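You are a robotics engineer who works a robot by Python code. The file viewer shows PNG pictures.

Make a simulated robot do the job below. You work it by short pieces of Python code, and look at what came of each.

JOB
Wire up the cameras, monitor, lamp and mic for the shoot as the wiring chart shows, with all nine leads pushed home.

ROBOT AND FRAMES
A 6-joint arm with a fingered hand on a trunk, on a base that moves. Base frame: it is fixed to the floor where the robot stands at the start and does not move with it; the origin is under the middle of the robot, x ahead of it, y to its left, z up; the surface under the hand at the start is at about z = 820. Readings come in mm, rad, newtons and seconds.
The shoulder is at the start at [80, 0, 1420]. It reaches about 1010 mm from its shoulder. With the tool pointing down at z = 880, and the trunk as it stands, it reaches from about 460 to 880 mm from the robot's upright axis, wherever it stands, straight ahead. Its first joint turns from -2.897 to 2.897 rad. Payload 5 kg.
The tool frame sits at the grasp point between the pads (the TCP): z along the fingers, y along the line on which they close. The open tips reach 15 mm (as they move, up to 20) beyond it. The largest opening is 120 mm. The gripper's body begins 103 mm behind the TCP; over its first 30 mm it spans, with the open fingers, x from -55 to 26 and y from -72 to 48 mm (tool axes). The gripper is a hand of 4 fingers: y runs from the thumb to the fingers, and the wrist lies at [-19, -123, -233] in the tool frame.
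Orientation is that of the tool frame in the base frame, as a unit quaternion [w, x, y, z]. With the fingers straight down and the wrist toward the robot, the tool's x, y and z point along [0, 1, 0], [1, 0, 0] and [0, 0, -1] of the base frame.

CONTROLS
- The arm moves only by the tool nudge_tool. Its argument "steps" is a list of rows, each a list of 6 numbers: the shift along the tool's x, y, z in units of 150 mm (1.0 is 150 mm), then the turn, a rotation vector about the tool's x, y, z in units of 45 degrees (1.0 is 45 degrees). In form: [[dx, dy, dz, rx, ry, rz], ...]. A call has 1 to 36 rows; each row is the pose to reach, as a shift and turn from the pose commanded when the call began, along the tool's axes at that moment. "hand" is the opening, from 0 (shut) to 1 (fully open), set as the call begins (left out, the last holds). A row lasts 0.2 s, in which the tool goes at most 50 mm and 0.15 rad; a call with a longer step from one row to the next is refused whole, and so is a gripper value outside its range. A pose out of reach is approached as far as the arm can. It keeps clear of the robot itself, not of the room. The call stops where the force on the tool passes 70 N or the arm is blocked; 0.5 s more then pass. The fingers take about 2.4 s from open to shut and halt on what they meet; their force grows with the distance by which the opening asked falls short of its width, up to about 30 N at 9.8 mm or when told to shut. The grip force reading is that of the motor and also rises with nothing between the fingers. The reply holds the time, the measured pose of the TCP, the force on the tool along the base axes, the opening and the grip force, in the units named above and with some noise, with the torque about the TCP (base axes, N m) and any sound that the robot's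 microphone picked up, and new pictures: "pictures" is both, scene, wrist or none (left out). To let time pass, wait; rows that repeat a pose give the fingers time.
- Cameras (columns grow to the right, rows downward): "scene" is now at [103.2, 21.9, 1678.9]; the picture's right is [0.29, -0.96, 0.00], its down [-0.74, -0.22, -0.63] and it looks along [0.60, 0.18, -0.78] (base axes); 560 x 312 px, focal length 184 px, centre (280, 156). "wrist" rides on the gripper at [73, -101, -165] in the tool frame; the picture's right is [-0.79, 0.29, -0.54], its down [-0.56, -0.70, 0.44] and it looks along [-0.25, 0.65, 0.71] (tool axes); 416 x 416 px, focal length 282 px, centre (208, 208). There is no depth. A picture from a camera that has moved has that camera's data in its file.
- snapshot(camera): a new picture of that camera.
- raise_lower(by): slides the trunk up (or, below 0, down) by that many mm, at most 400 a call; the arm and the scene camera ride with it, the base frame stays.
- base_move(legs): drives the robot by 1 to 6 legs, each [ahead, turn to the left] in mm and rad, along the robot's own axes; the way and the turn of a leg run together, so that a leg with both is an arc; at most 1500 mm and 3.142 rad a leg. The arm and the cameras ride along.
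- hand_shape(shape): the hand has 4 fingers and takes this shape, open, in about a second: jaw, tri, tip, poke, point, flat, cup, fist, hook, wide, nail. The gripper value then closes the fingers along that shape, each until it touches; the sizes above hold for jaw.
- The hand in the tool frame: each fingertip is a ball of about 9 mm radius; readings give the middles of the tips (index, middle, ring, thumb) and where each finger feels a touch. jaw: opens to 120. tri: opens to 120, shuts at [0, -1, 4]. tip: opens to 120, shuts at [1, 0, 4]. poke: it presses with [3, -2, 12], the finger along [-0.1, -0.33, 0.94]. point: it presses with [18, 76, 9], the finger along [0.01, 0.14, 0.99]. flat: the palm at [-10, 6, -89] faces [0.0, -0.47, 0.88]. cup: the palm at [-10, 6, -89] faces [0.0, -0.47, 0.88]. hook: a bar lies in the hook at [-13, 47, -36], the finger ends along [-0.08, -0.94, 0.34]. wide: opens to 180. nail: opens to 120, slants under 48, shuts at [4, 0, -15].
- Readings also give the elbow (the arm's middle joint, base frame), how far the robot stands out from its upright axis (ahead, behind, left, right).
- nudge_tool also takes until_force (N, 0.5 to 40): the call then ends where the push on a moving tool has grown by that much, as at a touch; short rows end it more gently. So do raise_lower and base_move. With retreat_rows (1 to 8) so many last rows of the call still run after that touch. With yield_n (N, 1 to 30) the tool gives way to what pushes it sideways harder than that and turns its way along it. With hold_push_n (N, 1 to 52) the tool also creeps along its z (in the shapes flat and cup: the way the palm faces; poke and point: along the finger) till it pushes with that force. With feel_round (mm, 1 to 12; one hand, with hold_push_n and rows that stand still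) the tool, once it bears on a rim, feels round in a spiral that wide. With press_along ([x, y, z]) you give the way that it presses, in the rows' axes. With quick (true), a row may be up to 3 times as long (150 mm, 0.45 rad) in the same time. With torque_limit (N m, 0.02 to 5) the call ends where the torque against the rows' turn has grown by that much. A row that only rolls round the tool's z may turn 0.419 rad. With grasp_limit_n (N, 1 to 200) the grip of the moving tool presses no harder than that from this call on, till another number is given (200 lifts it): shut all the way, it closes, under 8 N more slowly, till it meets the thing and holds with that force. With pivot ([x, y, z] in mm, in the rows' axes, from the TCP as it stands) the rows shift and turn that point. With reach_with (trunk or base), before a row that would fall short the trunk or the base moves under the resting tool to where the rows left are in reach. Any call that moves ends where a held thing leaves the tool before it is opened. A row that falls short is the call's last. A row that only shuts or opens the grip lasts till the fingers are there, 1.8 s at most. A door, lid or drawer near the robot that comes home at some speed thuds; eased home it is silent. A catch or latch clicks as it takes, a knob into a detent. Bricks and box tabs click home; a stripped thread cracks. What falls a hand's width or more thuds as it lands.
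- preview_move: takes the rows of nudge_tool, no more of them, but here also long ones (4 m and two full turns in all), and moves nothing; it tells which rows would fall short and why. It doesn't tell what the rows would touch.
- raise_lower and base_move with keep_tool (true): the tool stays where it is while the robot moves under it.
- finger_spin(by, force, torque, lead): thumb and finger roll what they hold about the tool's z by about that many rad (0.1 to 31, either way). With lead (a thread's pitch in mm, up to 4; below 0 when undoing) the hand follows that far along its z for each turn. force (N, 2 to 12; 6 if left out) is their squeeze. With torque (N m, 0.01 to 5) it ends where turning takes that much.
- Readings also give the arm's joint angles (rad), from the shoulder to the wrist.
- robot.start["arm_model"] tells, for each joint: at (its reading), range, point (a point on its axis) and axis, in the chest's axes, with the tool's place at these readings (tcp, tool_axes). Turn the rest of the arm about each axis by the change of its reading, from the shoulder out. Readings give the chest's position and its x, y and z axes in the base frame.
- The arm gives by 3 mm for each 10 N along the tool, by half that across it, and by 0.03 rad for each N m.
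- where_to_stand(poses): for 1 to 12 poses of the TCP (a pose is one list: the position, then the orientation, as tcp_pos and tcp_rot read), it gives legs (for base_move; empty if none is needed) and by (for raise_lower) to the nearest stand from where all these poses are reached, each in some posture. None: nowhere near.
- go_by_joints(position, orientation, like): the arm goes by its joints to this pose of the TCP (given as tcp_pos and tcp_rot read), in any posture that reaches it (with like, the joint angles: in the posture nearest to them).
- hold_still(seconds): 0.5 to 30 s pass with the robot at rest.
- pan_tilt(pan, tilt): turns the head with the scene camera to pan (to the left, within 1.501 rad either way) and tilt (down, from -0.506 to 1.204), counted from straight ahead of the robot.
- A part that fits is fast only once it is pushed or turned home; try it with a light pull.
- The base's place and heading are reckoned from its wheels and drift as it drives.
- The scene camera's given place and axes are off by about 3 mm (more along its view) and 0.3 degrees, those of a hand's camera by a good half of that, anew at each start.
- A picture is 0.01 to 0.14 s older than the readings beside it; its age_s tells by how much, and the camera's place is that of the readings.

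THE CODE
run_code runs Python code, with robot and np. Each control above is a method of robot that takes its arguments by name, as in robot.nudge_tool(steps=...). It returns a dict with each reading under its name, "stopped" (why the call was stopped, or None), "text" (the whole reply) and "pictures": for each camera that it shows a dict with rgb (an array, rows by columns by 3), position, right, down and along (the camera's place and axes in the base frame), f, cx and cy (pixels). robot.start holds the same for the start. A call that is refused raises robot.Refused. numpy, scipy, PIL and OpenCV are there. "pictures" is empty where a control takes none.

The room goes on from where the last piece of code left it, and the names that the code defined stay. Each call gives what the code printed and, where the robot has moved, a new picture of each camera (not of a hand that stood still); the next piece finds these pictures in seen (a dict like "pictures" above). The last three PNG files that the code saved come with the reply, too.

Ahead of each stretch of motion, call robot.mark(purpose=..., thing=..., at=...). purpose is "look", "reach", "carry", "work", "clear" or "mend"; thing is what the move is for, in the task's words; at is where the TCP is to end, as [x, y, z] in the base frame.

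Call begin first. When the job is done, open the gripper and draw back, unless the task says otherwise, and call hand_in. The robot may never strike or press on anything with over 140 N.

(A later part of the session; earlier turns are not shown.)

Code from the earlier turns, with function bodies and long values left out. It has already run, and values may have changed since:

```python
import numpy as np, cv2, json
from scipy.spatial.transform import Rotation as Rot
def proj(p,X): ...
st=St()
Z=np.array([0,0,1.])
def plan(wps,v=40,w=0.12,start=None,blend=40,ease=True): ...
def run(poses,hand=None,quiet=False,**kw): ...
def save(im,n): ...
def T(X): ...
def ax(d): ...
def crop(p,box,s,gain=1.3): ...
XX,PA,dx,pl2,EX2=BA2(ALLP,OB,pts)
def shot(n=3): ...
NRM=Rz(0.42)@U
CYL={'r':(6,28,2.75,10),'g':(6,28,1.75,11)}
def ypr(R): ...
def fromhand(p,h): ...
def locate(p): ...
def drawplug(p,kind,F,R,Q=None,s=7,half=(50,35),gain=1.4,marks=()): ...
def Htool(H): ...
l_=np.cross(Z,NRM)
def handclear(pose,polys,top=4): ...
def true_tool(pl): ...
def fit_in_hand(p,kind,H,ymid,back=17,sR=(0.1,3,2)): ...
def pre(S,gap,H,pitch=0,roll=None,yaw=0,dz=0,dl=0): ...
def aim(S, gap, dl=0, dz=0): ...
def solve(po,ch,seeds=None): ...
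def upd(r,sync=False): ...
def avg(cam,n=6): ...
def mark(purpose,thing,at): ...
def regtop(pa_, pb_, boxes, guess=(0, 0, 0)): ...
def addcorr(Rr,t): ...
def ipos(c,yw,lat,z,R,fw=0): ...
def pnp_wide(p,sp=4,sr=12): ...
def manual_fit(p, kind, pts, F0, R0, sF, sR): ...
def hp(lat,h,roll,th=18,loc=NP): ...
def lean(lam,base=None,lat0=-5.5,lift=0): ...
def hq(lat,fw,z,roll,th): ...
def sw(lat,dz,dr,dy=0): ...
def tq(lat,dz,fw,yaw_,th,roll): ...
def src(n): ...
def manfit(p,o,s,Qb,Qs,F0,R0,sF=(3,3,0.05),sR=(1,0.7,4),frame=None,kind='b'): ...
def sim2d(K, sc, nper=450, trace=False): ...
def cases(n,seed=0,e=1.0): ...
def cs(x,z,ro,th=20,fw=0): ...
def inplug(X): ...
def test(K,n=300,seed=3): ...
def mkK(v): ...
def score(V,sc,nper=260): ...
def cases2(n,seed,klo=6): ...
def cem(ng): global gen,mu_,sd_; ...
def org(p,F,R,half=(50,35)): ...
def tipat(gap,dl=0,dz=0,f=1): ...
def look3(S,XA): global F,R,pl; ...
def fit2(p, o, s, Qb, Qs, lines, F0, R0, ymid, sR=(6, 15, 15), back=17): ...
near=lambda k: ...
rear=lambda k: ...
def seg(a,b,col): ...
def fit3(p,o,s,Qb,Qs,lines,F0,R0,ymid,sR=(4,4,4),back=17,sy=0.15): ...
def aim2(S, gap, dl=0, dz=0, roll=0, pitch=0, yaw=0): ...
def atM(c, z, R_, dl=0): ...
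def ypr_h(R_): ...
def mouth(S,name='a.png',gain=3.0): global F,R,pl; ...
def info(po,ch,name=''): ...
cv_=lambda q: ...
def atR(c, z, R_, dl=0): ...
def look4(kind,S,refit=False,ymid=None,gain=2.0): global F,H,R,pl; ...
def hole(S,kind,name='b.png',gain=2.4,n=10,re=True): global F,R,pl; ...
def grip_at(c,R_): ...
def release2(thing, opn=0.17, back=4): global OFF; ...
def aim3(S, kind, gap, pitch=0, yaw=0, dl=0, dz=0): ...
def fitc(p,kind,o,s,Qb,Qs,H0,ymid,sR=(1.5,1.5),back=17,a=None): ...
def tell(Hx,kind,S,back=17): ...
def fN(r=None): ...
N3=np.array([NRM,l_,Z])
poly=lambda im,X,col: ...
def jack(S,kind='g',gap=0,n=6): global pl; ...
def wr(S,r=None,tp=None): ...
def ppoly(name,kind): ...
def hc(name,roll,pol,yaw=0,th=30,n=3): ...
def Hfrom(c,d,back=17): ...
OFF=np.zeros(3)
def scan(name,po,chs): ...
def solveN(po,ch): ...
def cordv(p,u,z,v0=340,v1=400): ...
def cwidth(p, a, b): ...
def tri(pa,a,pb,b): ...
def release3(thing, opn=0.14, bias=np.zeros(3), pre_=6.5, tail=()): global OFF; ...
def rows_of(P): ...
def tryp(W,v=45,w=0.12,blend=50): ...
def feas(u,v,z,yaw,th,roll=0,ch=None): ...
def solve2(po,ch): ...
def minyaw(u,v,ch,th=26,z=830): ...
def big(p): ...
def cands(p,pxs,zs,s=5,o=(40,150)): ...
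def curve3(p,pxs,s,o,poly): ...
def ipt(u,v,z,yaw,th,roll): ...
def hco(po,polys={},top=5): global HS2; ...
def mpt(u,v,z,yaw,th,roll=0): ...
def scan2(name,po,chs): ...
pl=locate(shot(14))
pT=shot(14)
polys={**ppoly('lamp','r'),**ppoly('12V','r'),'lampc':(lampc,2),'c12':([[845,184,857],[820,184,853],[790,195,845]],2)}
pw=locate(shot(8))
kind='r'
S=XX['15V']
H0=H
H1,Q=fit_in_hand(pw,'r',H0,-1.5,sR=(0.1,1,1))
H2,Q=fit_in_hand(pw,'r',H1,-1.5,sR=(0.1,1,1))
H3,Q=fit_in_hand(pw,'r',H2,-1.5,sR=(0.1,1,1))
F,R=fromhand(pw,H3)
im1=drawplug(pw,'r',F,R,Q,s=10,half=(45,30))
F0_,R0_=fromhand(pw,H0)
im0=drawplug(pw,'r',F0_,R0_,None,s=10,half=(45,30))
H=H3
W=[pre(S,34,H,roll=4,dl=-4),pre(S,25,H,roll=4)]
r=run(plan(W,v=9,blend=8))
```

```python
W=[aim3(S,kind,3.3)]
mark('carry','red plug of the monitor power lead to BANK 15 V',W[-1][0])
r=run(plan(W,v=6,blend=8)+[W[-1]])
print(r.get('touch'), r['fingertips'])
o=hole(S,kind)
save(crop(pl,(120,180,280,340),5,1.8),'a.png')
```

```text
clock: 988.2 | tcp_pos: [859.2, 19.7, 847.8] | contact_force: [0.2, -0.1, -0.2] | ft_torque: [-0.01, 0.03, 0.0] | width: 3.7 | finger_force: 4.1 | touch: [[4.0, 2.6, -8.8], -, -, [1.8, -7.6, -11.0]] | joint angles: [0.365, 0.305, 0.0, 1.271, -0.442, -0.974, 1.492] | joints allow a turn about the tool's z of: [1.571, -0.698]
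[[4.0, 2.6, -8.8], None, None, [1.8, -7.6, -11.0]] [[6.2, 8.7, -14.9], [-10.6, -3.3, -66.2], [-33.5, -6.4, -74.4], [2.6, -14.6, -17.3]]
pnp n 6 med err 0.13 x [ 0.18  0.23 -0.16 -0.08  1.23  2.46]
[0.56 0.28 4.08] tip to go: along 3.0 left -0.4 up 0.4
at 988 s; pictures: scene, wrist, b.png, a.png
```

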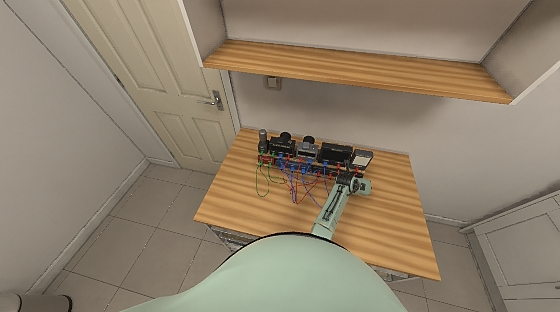

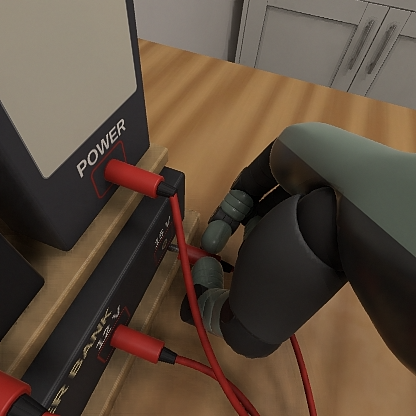

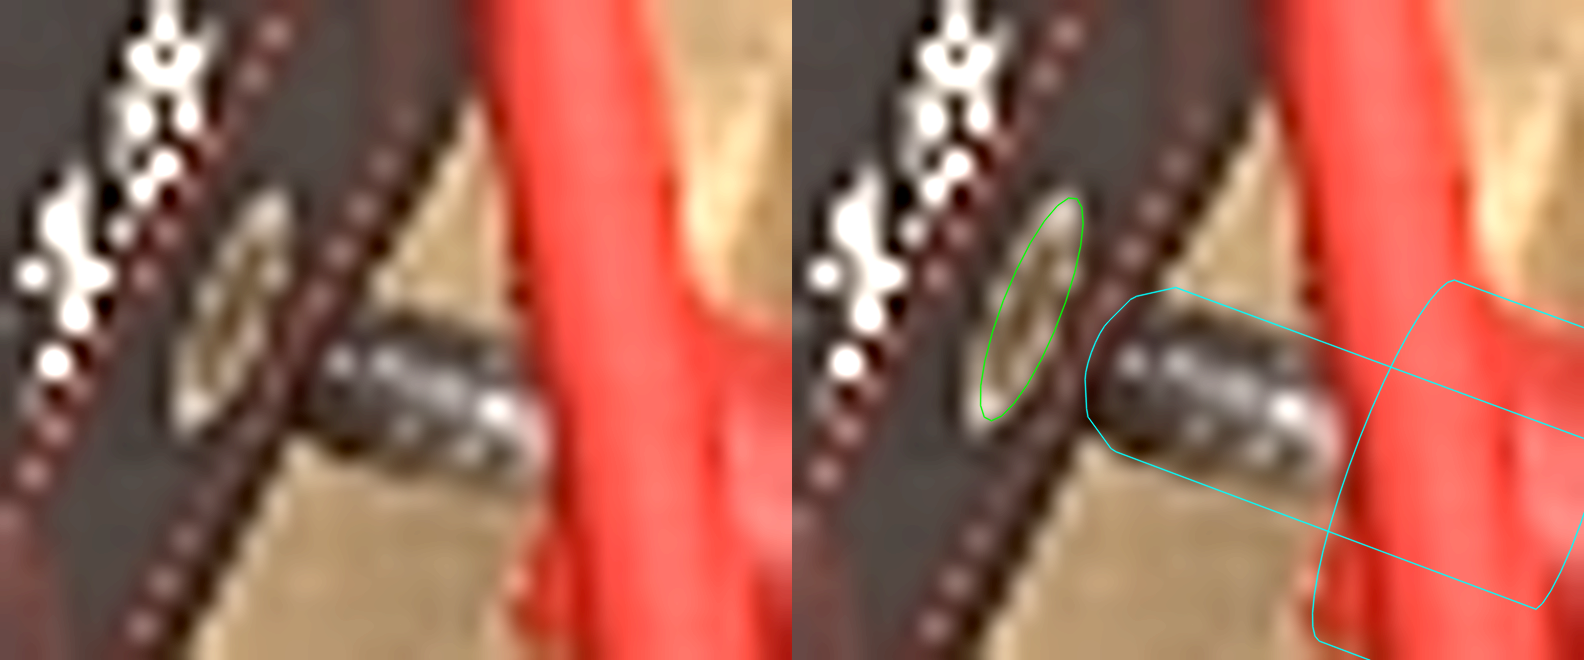

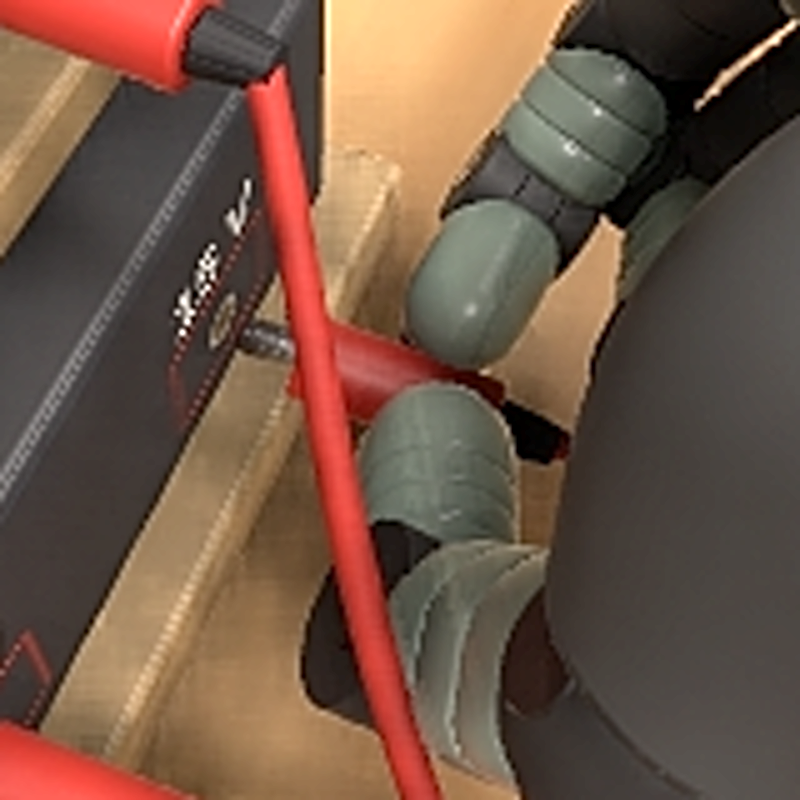

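```python
a=crop(pT,(160,215,250,300),8,1.8); b=crop(pw,(160,215,250,300),8,1.8)
for im in (a,b):
    for k in range(0,720,80):
        cv2.line(im,(k,0),(k,679),(255,255,0),1); cv2.line(im,(0,k),(719,k),(255,255,0),1)
save(np.hstack([a,b]),'a.png')
d=F-pl['position']; d/=np.linalg.norm(d); print(N3@d)
```

```text
[ 0.19 -0.43 -0.88]
at 988 s; pictures: a.png
```

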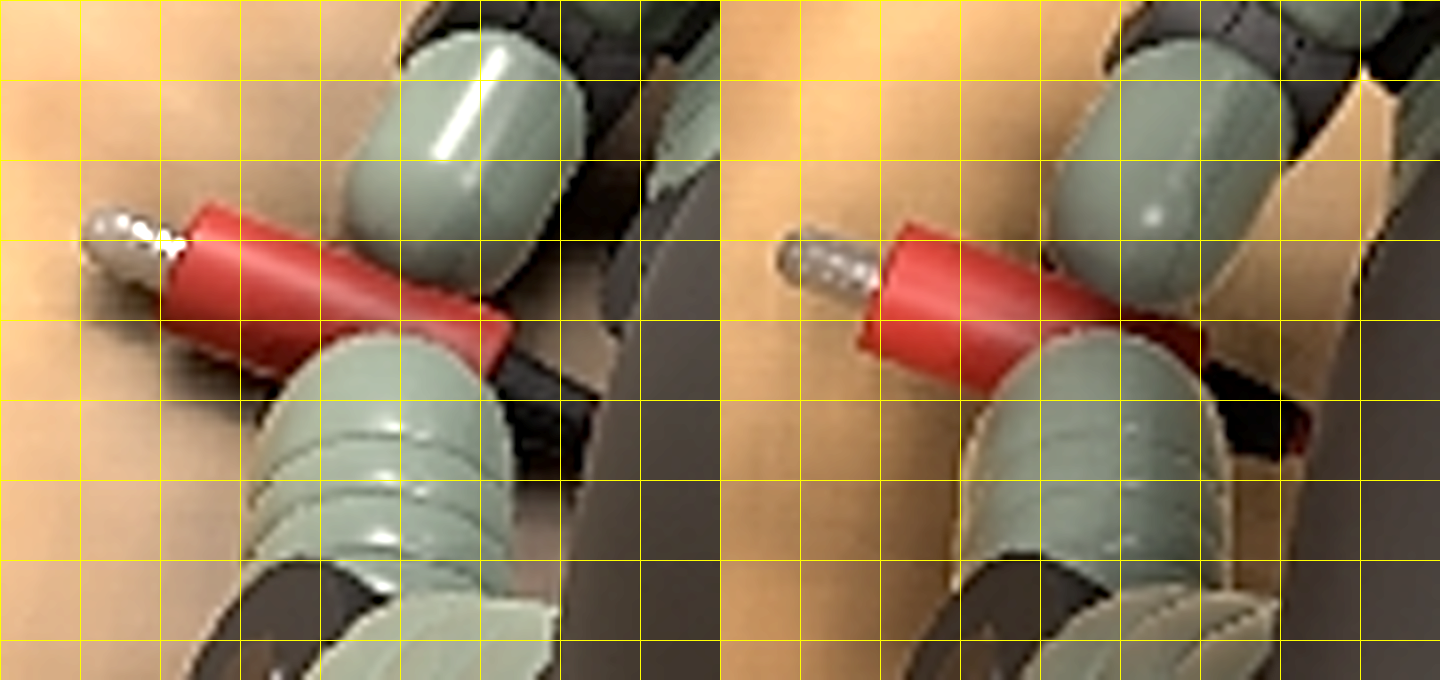

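```python
p0=st.cp-0.55*l_-0.3*Z
W=[(p0+g*NRM,st.cR) for g in (0.6,1.6,2.8,4.0,5.2,6.4,7.5)]
mark('work','red plug of the monitor power lead into BANK 15 V',W[-1][0]+5*NRM)
r=run(W,until_force=2.4)
print(r.get('touch'), fN(r))
o=hole(S,kind)
save(crop(pl,(120,180,280,340),5,1.8),'a.png')
```

```text
STOPPED stopped in row 7: the force on the tool changed by as much as was asked; the commanded pose now lies on the row's line, as far along as the tool got
clock: 990.6 | tcp_pos: [865.5, 18.3, 847.0] | contact_force: [-1.3, -0.2, 0.4] | ft_torque: [0.0, -0.03, 0.01] | width: 3.0 | finger_force: 7.2 | touch: [[3.3, 2.7, -7.8], -, -, [1.2, -8.1, -9.7]] | joint angles: [0.363, 0.323, 0.0, 1.244, -0.445, -0.965, 1.501] | joints allow a turn about the tool's z of: [1.396, -0.698] | stopped in row 7: the force on the tool changed by as much as was asked; the commanded pose now lies on the row's line, as far along as the tool got
[[3.3, 2.7, -7.8], None, None, [1.2, -8.1, -9.7]] [-1.3 -0.3  0.4]
pnp n 6 med err 0.12 x [-0.23  0.63  0.18  0.26  1.34  4.36]
[0.61 0.44 4.19] tip to go: along -3.6 left 0.9 up 0.4
at 991 s; pictures: scene, wrist, b.png, a.png
```

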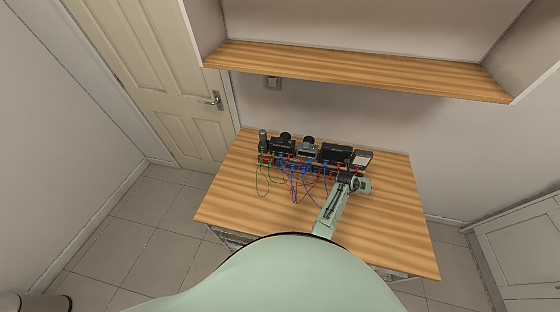

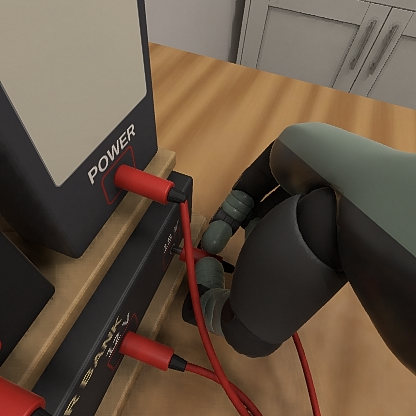

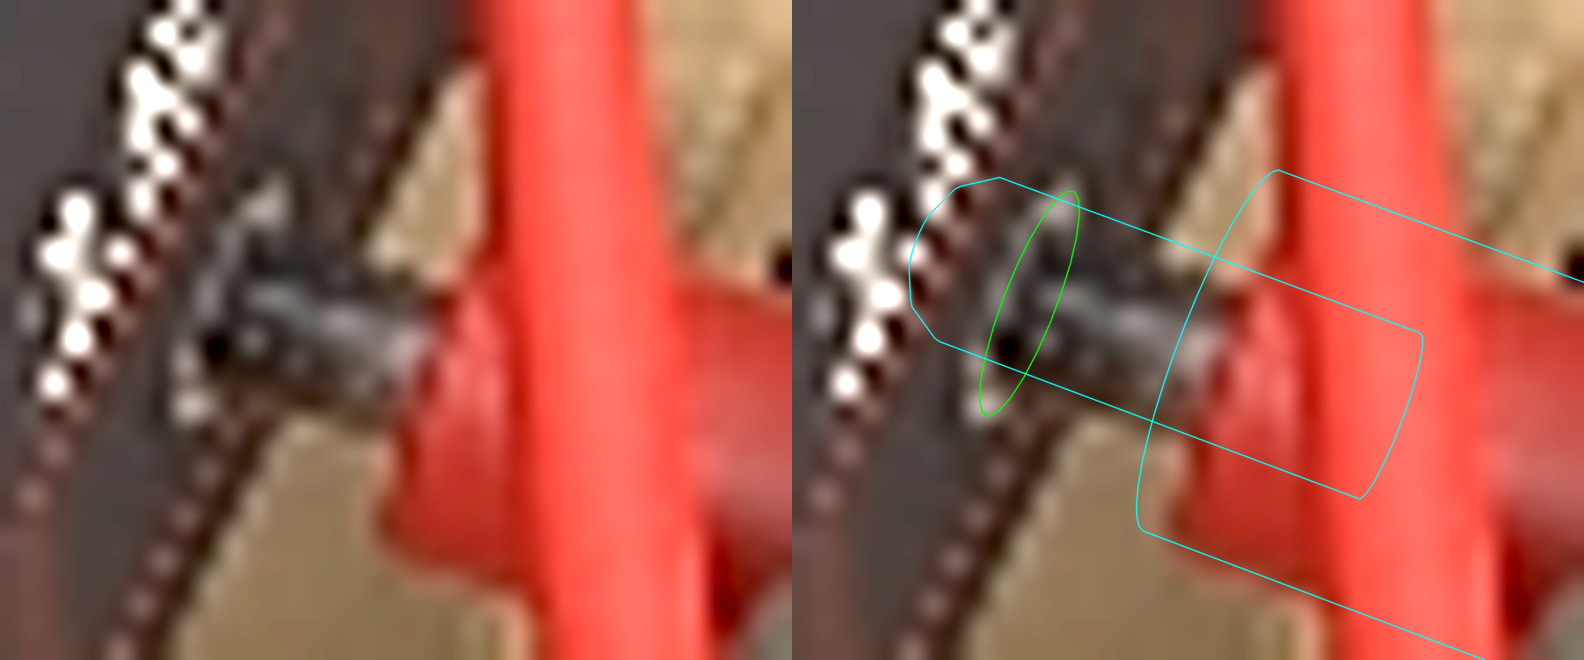

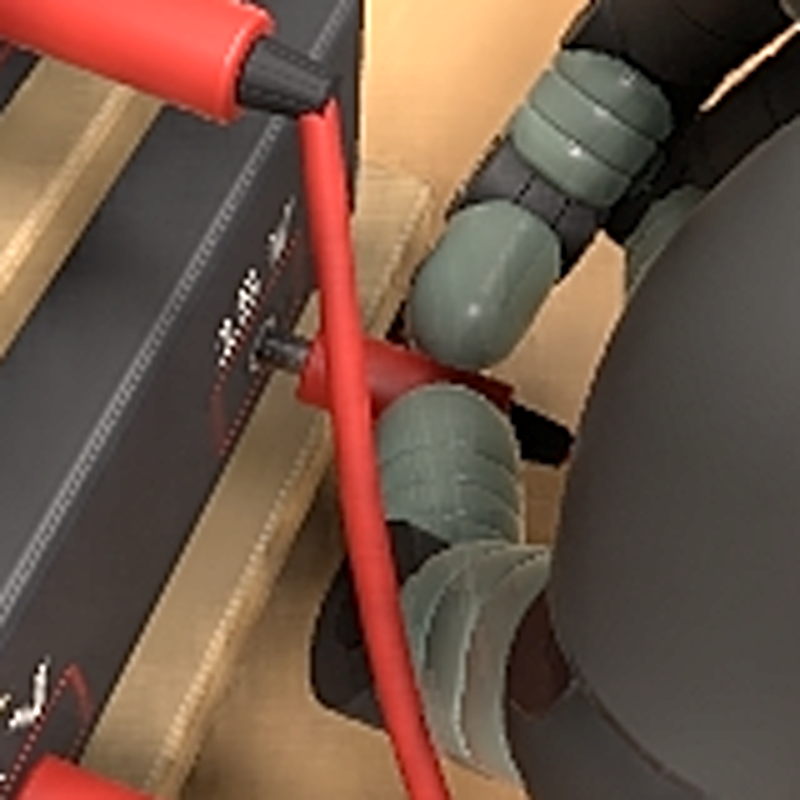

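```python
pl=locate(shot(14))
o=np.array([163,232]); box=(163,232,243,280)
im=crop(pl,box,18,2.6)
for k in range(0,1440,100): cv2.line(im,(k,0),(k,12),(255,255,0),1)
save(im,'a.png')
print(st.r['fingertips'])
```

```text
pnp n 6 med err 0.12 x [-0.23  0.63  0.18  0.24  1.34  4.39]
[[5.0, 9.3, -14.4], [-11.3, -2.5, -69.3], [-33.1, -5.1, -78.7], [2.6, -15.4, -16.6]]
at 991 s; pictures: a.png
```

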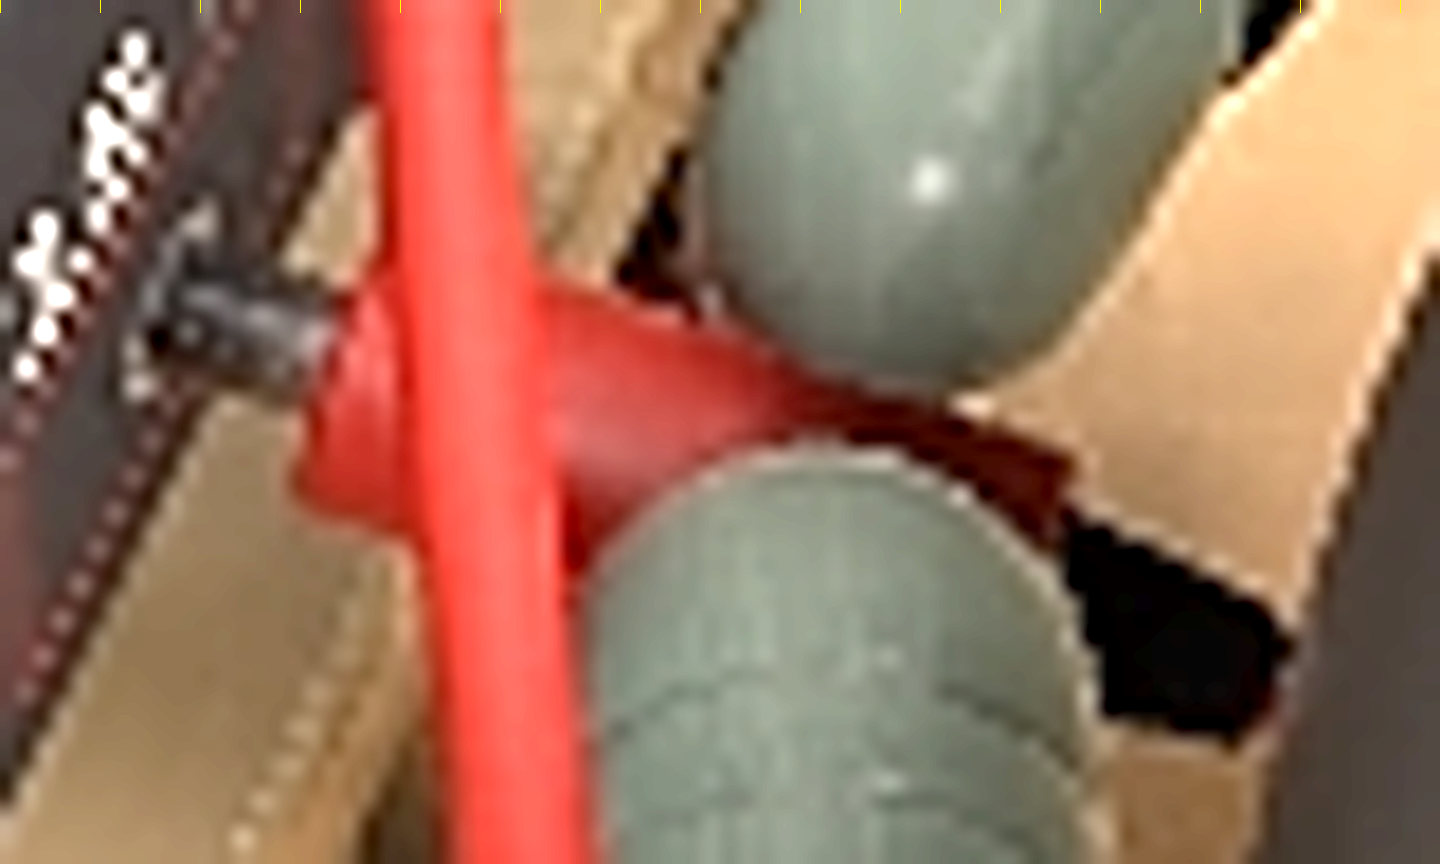

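```python
Qb=[(545,278),(600,295),(700,322),(770,350),(950,405),(1040,440),(1075,468),(1062,510),(362,287),(333,340),(304,430),(296,485),(325,511),(400,538)]
Qs=[(290,268),(330,283),(200,382),(240,395),(285,408)]
for ym in (-1.5,-2.0,-2.5):
    Hx=fitc(pl,'r',o,18,Qb,Qs,H,ym,sR=(6,1.5))
    F,R=fromhand(pl,Hx); tip=F+10*R[:,0]; t=Htool(Hx)
    print(ym,'ypr',ypr(R),'tip-S',(N3@(tip-S)).round(1),'centre in tool',(t[0]-17*t[1][:,0]).round(1))
Hx=fitc(pl,'r',o,18,Qb,Qs,H,-2.0,sR=(6,1.5)); F,R=fromhand(pl,Hx)
save(drawplug(pl,'r',F,R,None,s=16,half=(45,28),gain=2.4,marks=[S]),'a.png')
```

```text
res [-0.5 -0.4  0.  -0.2  0.2  0.   0.3  0.1 -0.2  0.1  0.2  0.3 -0.2 -0.2
  0.  -0.   0.1 -0.  -0.2] x [-1.3  -0.07 -1.4   3.06 -0.64 -0.27 -0.18]
-1.5 ypr [ 0.2  -2.66  4.18] tip-S [ 2.3 -1.1 -2.3] centre in tool [ 3.  -1.5 -8.5]
res [-0.4 -0.3  0.1 -0.1  0.2  0.   0.3  0.1 -0.2  0.1  0.2  0.2 -0.2 -0.2
  0.  -0.   0.1 -0.  -0.2] x [-1.39  0.39 -0.46  2.92 -0.51 -0.34 -0.2 ]
-2.0 ypr [ 0.31 -2.51  4.18] tip-S [ 2.2 -0.7 -1.4] centre in tool [ 3.3 -2.  -9.3]
res [-0.4 -0.3  0.1 -0.1  0.2  0.   0.2  0.  -0.2  0.1  0.2  0.2 -0.2 -0.2
  0.  -0.   0.  -0.  -0.2] x [-1.48  0.86  0.48  2.78 -0.39 -0.41 -0.22]
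-2.5 ypr [ 0.43 -2.36  4.18] tip-S [ 2.  -0.2 -0.4] centre in tool [  3.6  -2.5 -10.1]
res [-0.4 -0.3  0.1 -0.1  0.2  0.   0.3  0.1 -0.2  0.1  0.2  0.2 -0.2 -0.2
  0.  -0.   0.1 -0.  -0.2] x [-1.39  0.39 -0.46  2.92 -0.51 -0.34 -0.2 ]
at 991 s; pictures: a.png
```

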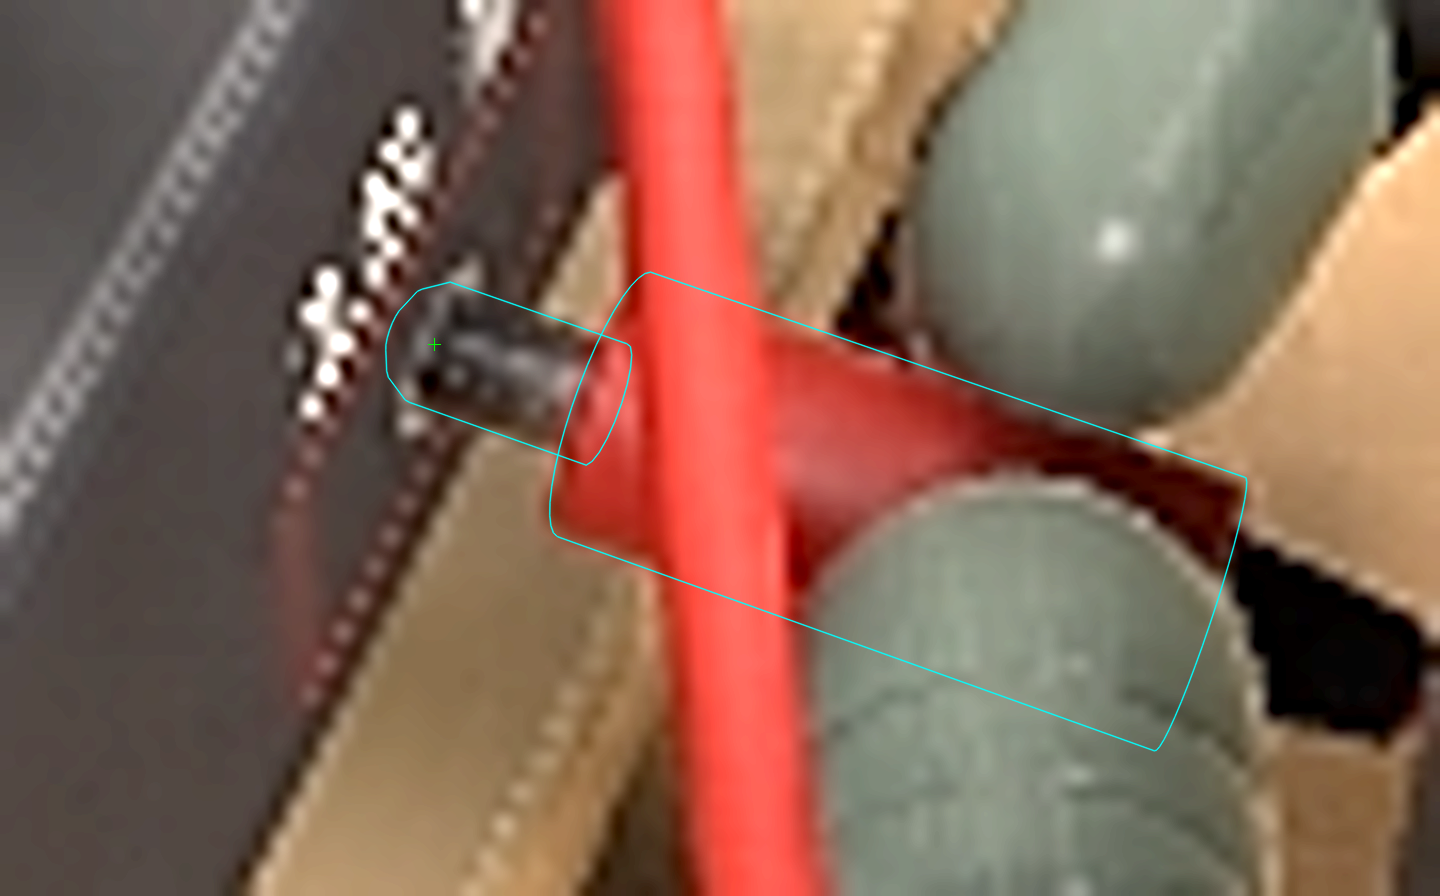

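```python
p0=st.cp.copy(); b1=0.9*l_+0.6*Z
W=[(p0+b1*k/5,st.cR) for k in range(1,6)]
mark('work','red plug of the monitor power lead into BANK 15 V',p0+8*NRM)
r=run(W,hand=0,grasp_limit_n=16,hold_push_n=7,press_along=ax(NRM))
print(r.get('touch'), fN(r), r['fingertips'], 'snap' in r['text'])
pl=locate(shot(10))
o=np.array([163,232]); box=(163,232,243,280)
im=crop(pl,box,18,2.6); save(im,'a.png'); print((proj(pl,S)-o)*18)
```

```text
clock: 992.1 | tcp_pos: [868.2, 16.8, 849.0] | contact_force: [-2.9, -2.4, 0.1] | ft_torque: [0.01, 0.0, -0.04] | width: 0.5 | finger_force: 16.1 | touch: [[7.7, 4.3, -4.8], -, -, [2.4, -7.1, -8.2]] | joint angles: [0.36, 0.333, 0.0, 1.23, -0.449, -0.965, 1.51] | joints allow a turn about the tool's z of: [1.396, -0.698]
[[7.7, 4.3, -4.8], None, None, [2.4, -7.1, -8.2]] [-2.6 -2.7  0.1] [[9.4, 10.5, -13.6], [-10.7, -2.1, -69.3], [-33.1, -5.1, -78.7], [0.7, -12.8, -15.9]] False
pnp n 6 med err 0.18 x [ 0.31  0.1  -0.15  0.6   0.95  1.06]
[228.02 354.33]
at 992 s; pictures: scene, wrist, a.png
```

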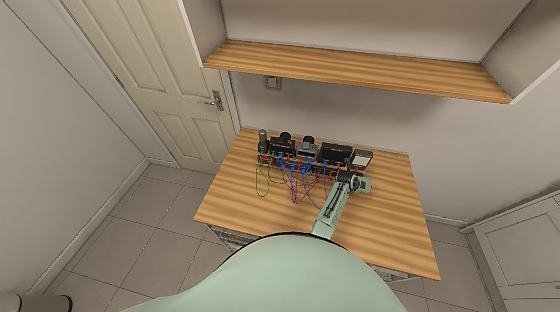

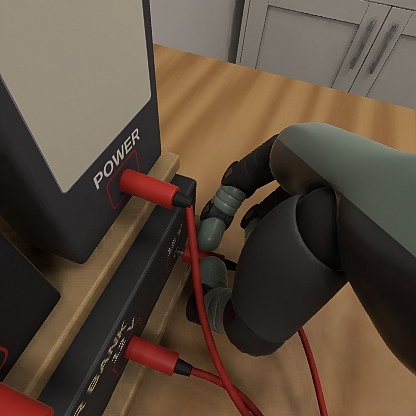

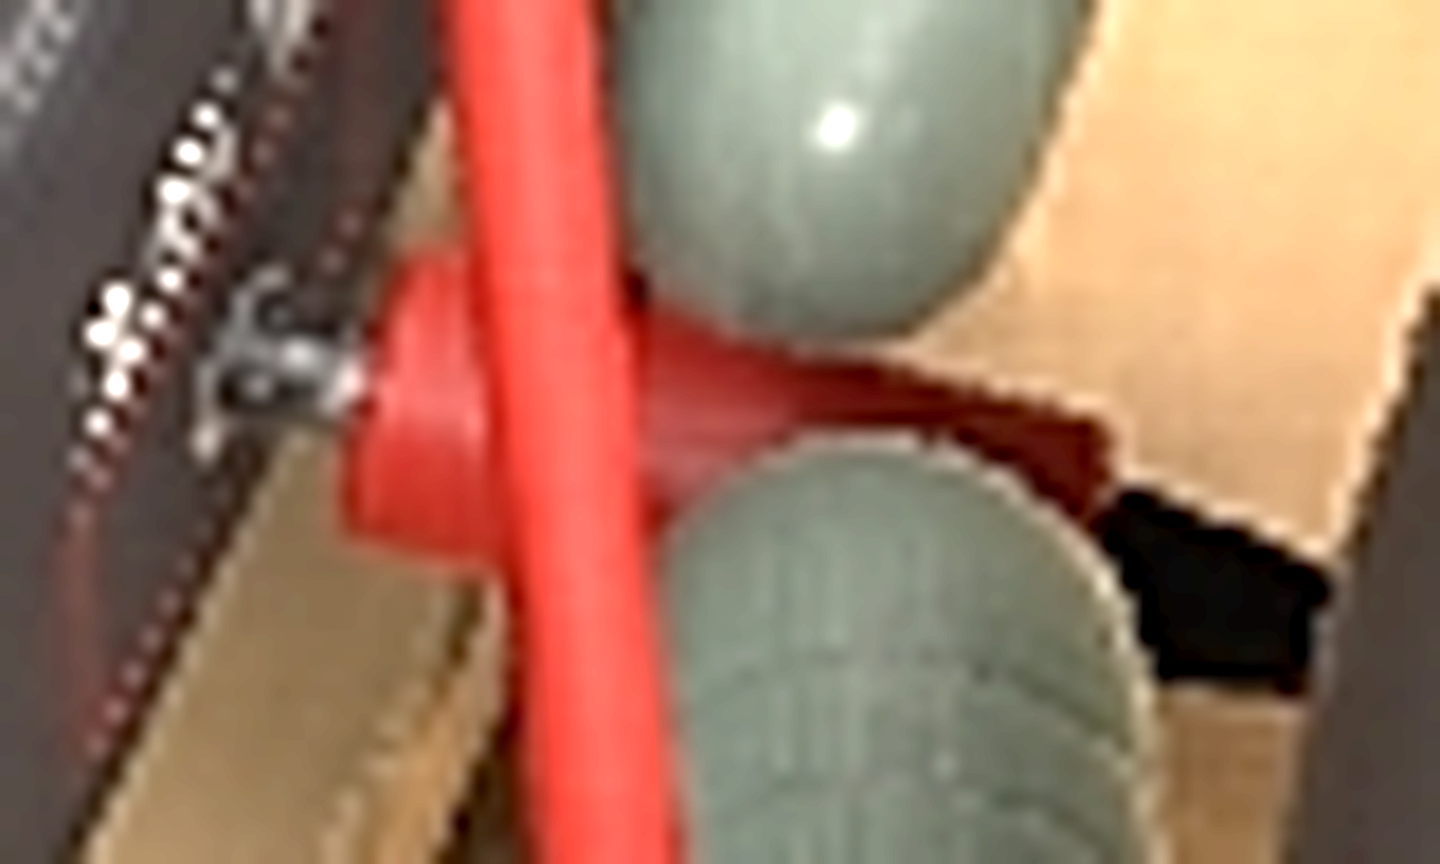

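```python
Qb=[(650,305),(720,330),(900,365),(1000,395),(1080,415),(1112,440),(1100,500),(410,255),(440,250),(385,310),(350,420),(340,510),(365,540),(470,568)]
Qs=[(300,305),(360,318),(270,420),(320,432)]
for ym in (-0.5,-1.0,-1.5):
    Hx=fitc(pl,'r',o,18,Qb,Qs,H,ym,sR=(6,6))
    F,R=fromhand(pl,Hx); tip=F+10*R[:,0]; t=Htool(Hx)
    print(ym,'ypr',ypr(R),'tip-S',(N3@(tip-S)).round(1),'centre in tool',(t[0]-17*t[1][:,0]).round(1))
Hx=fitc(pl,'r',o,18,Qb,Qs,H,-1.0,sR=(6,6)); F,R=fromhand(pl,Hx)
save(drawplug(pl,'r',F,R,None,s=16,half=(45,28),gain=2.4,marks=[S]),'a.png')
save(crop(pl,(90,140,330,400),4,2.0),'b.png')
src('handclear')
tp,tR=true_tool(pl)
print(handclear((tp,tR),polys) if False else '')
print([ (N3@(tp+tR@np.array(t)-S)).round(1) for t in st.r['fingertips']], [None if t is None else (N3@(tp+tR@np.array(t)-S)).round(1) for t in st.r['touch']])
print(wr(S))
```

```text
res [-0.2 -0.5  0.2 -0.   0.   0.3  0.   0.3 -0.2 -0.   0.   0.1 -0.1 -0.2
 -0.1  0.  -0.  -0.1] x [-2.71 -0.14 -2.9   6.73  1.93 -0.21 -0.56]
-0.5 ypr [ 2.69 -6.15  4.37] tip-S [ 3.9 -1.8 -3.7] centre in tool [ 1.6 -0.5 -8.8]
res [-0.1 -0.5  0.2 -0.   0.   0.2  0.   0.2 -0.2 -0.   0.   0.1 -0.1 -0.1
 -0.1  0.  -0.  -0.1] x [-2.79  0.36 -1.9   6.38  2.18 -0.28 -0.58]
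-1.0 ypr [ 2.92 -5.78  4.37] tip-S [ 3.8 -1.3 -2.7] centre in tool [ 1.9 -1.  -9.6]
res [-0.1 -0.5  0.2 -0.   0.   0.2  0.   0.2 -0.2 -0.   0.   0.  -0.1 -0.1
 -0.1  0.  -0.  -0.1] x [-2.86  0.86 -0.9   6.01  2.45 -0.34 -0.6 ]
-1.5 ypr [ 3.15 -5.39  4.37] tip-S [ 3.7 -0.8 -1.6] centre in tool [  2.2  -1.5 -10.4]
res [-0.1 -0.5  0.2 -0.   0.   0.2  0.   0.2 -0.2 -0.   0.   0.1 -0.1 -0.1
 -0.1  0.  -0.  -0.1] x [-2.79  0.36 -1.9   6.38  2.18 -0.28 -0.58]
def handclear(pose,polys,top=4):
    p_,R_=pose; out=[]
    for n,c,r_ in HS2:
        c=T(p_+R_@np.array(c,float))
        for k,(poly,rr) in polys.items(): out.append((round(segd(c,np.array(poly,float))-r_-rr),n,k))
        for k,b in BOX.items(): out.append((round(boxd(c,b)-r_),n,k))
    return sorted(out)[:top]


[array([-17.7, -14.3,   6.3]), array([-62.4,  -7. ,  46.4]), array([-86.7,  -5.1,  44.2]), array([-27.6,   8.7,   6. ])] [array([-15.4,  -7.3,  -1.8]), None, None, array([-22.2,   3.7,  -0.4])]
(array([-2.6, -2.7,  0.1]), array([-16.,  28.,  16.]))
at 992 s; pictures: a.png, b.png
```

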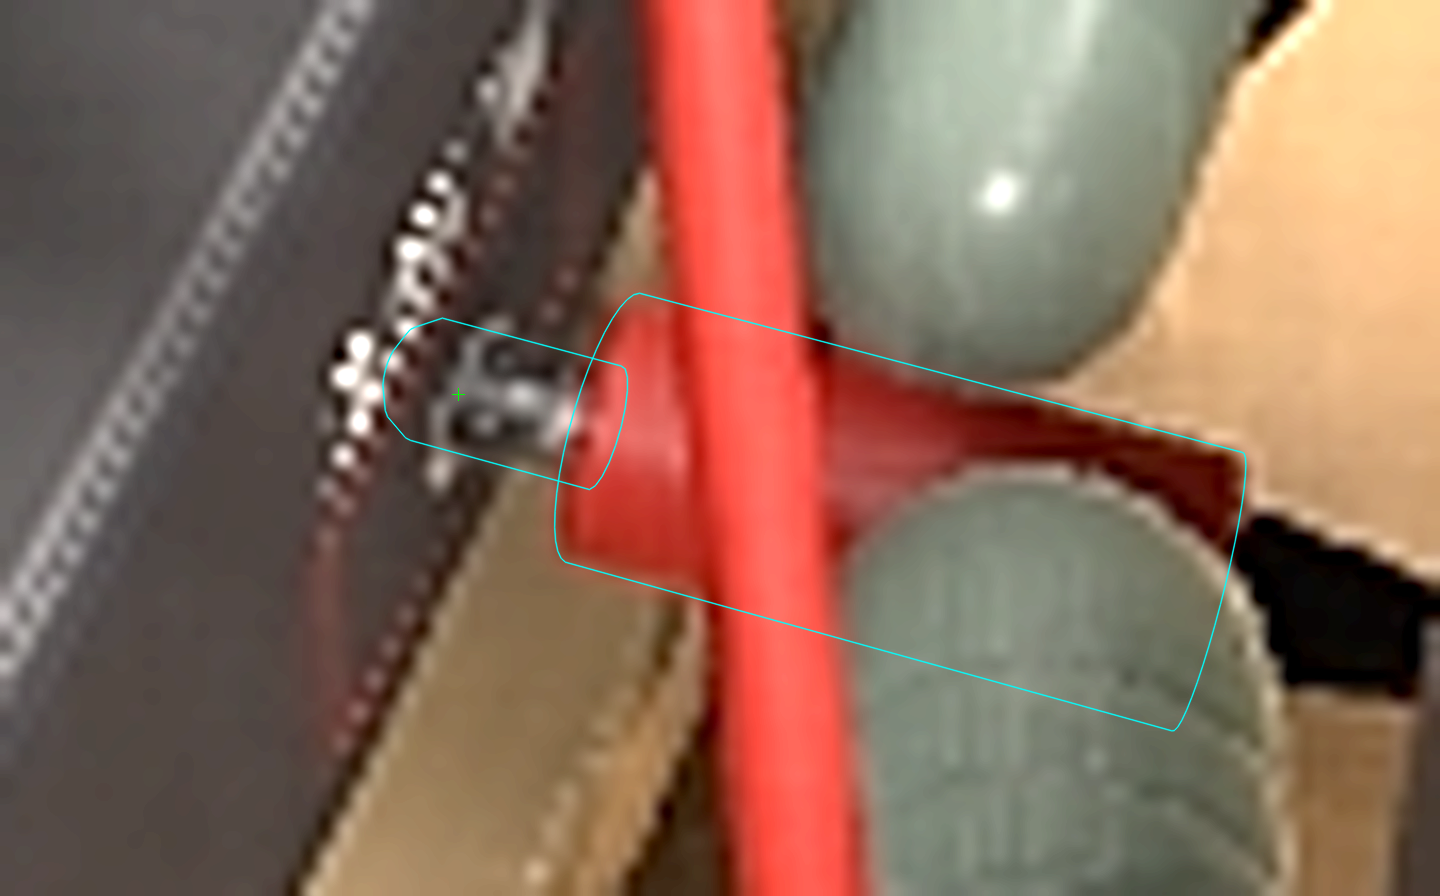

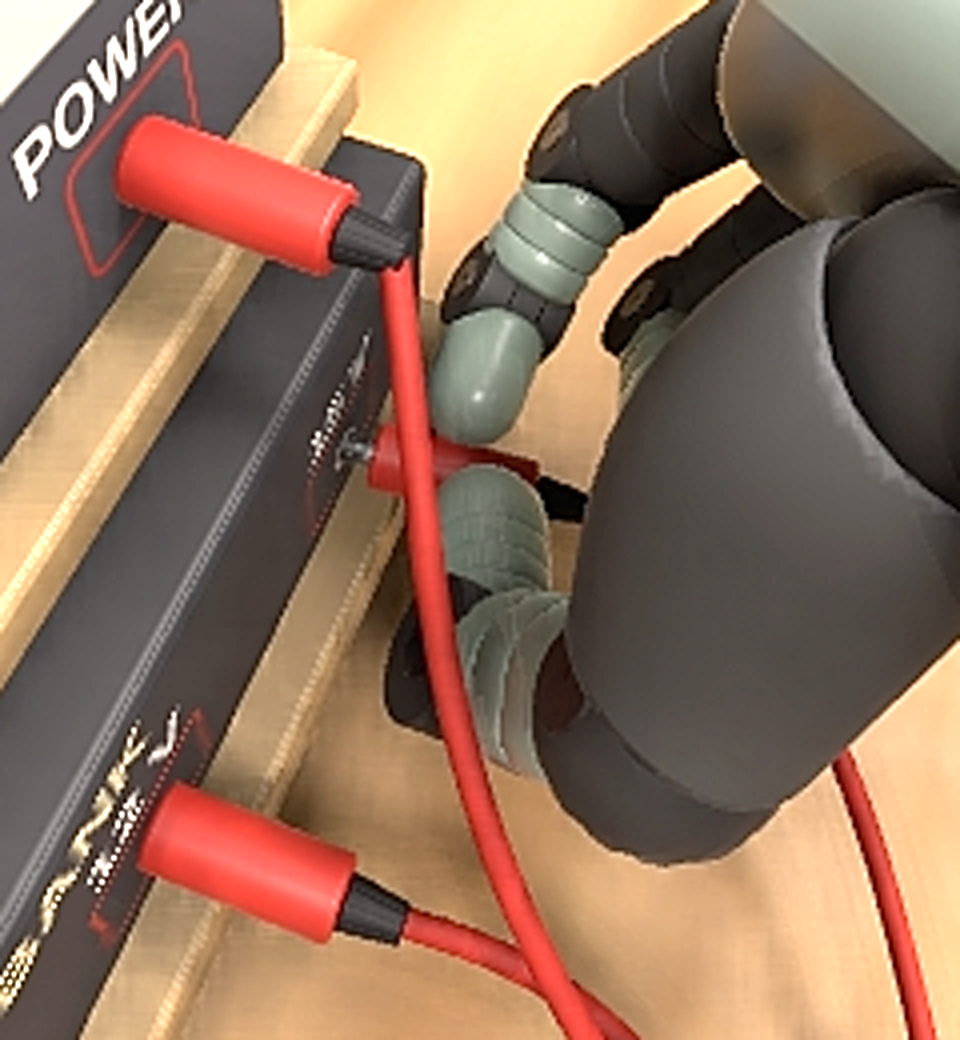

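```python
p0=st.cp.copy(); bias=2.3*l_+1.0*Z
W=[(p0+bias*min(1,k/6),st.cR) for k in range(1,11)]
mark('work','red plug of the monitor power lead into BANK 15 V',p0+7*NRM)
r=run(W,hand=0,grasp_limit_n=200,hold_push_n=19,press_along=ax(NRM))
print(r.get('touch'), fN(r), r['fingertips'], 'snap' in r['text'])
print([l for l in r['text'].split('\n') if 'heard' in l])
jack(S,kind)
```

```text
clock: 994.4 | tcp_pos: [875.5, 17.3, 847.1] | contact_force: [-17.8, -1.5, 0.2] | mean force: [-17.77, -1.2, -0.9] | ft_torque: [0.02, -0.14, -0.07] | width: 0.0 | finger_force: 30.3 | touch: [[1.8, 4.2, -7.7], -, -, [-1.5, -5.7, -9.0]] | joint angles: [0.353, 0.356, 0.0, 1.192, -0.459, -0.962, 1.525] | joints allow a turn about the tool's z of: [1.222, -0.698]
[[1.8, 4.2, -7.7], None, None, [-1.5, -5.7, -9.0]] [-17.5  -3.5   0.2] [[4.5, 10.0, -12.9], [-10.7, -2.1, -69.3], [-33.1, -5.1, -78.7], [-0.8, -12.0, -17.9]] False
[]
pnp n 5 med err 0.17 x [ 0.61  0.38  0.22  0.29 -0.37  3.62]
touch [[-15.7, -5.7, -3.8], None, None, [-19.7, 4.0, -3.5]] BM [-18.3   0.2   4.1]
at 994 s; pictures: scene, wrist, a.png
```

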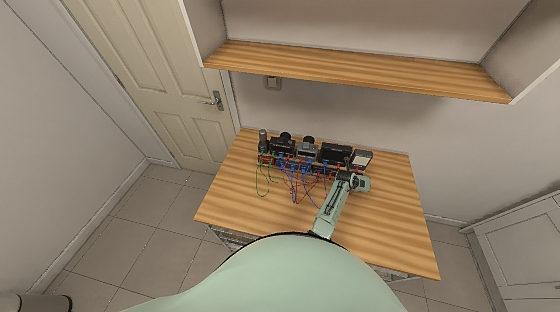

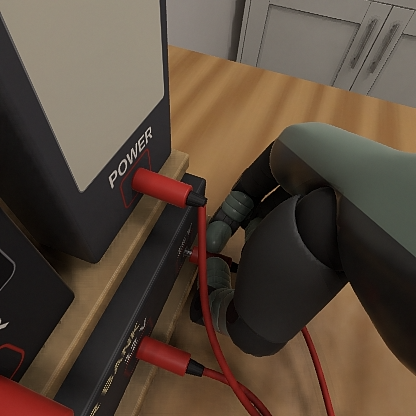

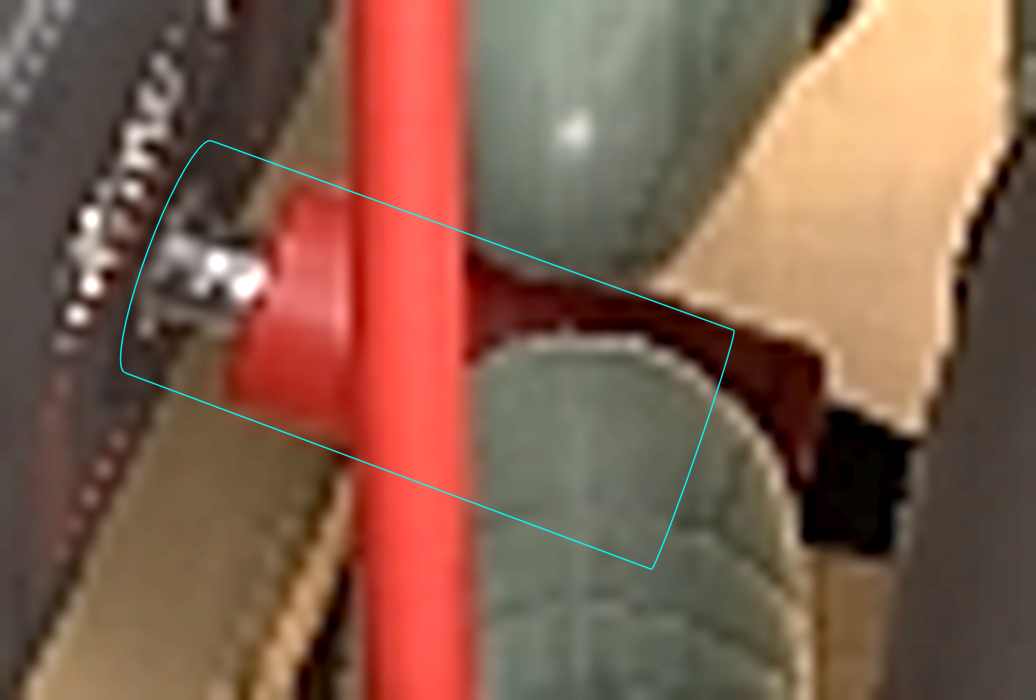

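```python
print(wr(S))
fs=[];
for i in range(6):
    r_=robot.snapshot(camera='wrist')
    if 'contact_force' in r_: fs.append(np.r_[wr(S,r_)])
print(np.array(fs))
pl=locate(shot(10)); tp,tR=true_tool(pl)
print(handclear((tp,tR),polys,6))
o=np.array([172,228]); box=(172,228,252,276)
im=crop(pl,box,18,2.6); save(im,'a.png'); print((proj(pl,S)-o)*18)
save(crop(pl,(120,140,330,400),4,2.0),'b.png')
```

```text
(array([-17.5,  -3.5,   0.2]), array([ -3.,  61., -24.]))
[]
pnp n 5 med err 0.17 x [ 0.61  0.38  0.22  0.29 -0.37  3.64]
[(-4, 'thmid', 'lampc'), (7, 'dip', 'low'), (8, 'thumbb', 'lampc'), (10, 'thk', '12V'), (11, 'thk', 'low'), (12, 'thk', '12Vb')]
[234.54 419.03]
at 994 s; pictures: a.png, b.png
```

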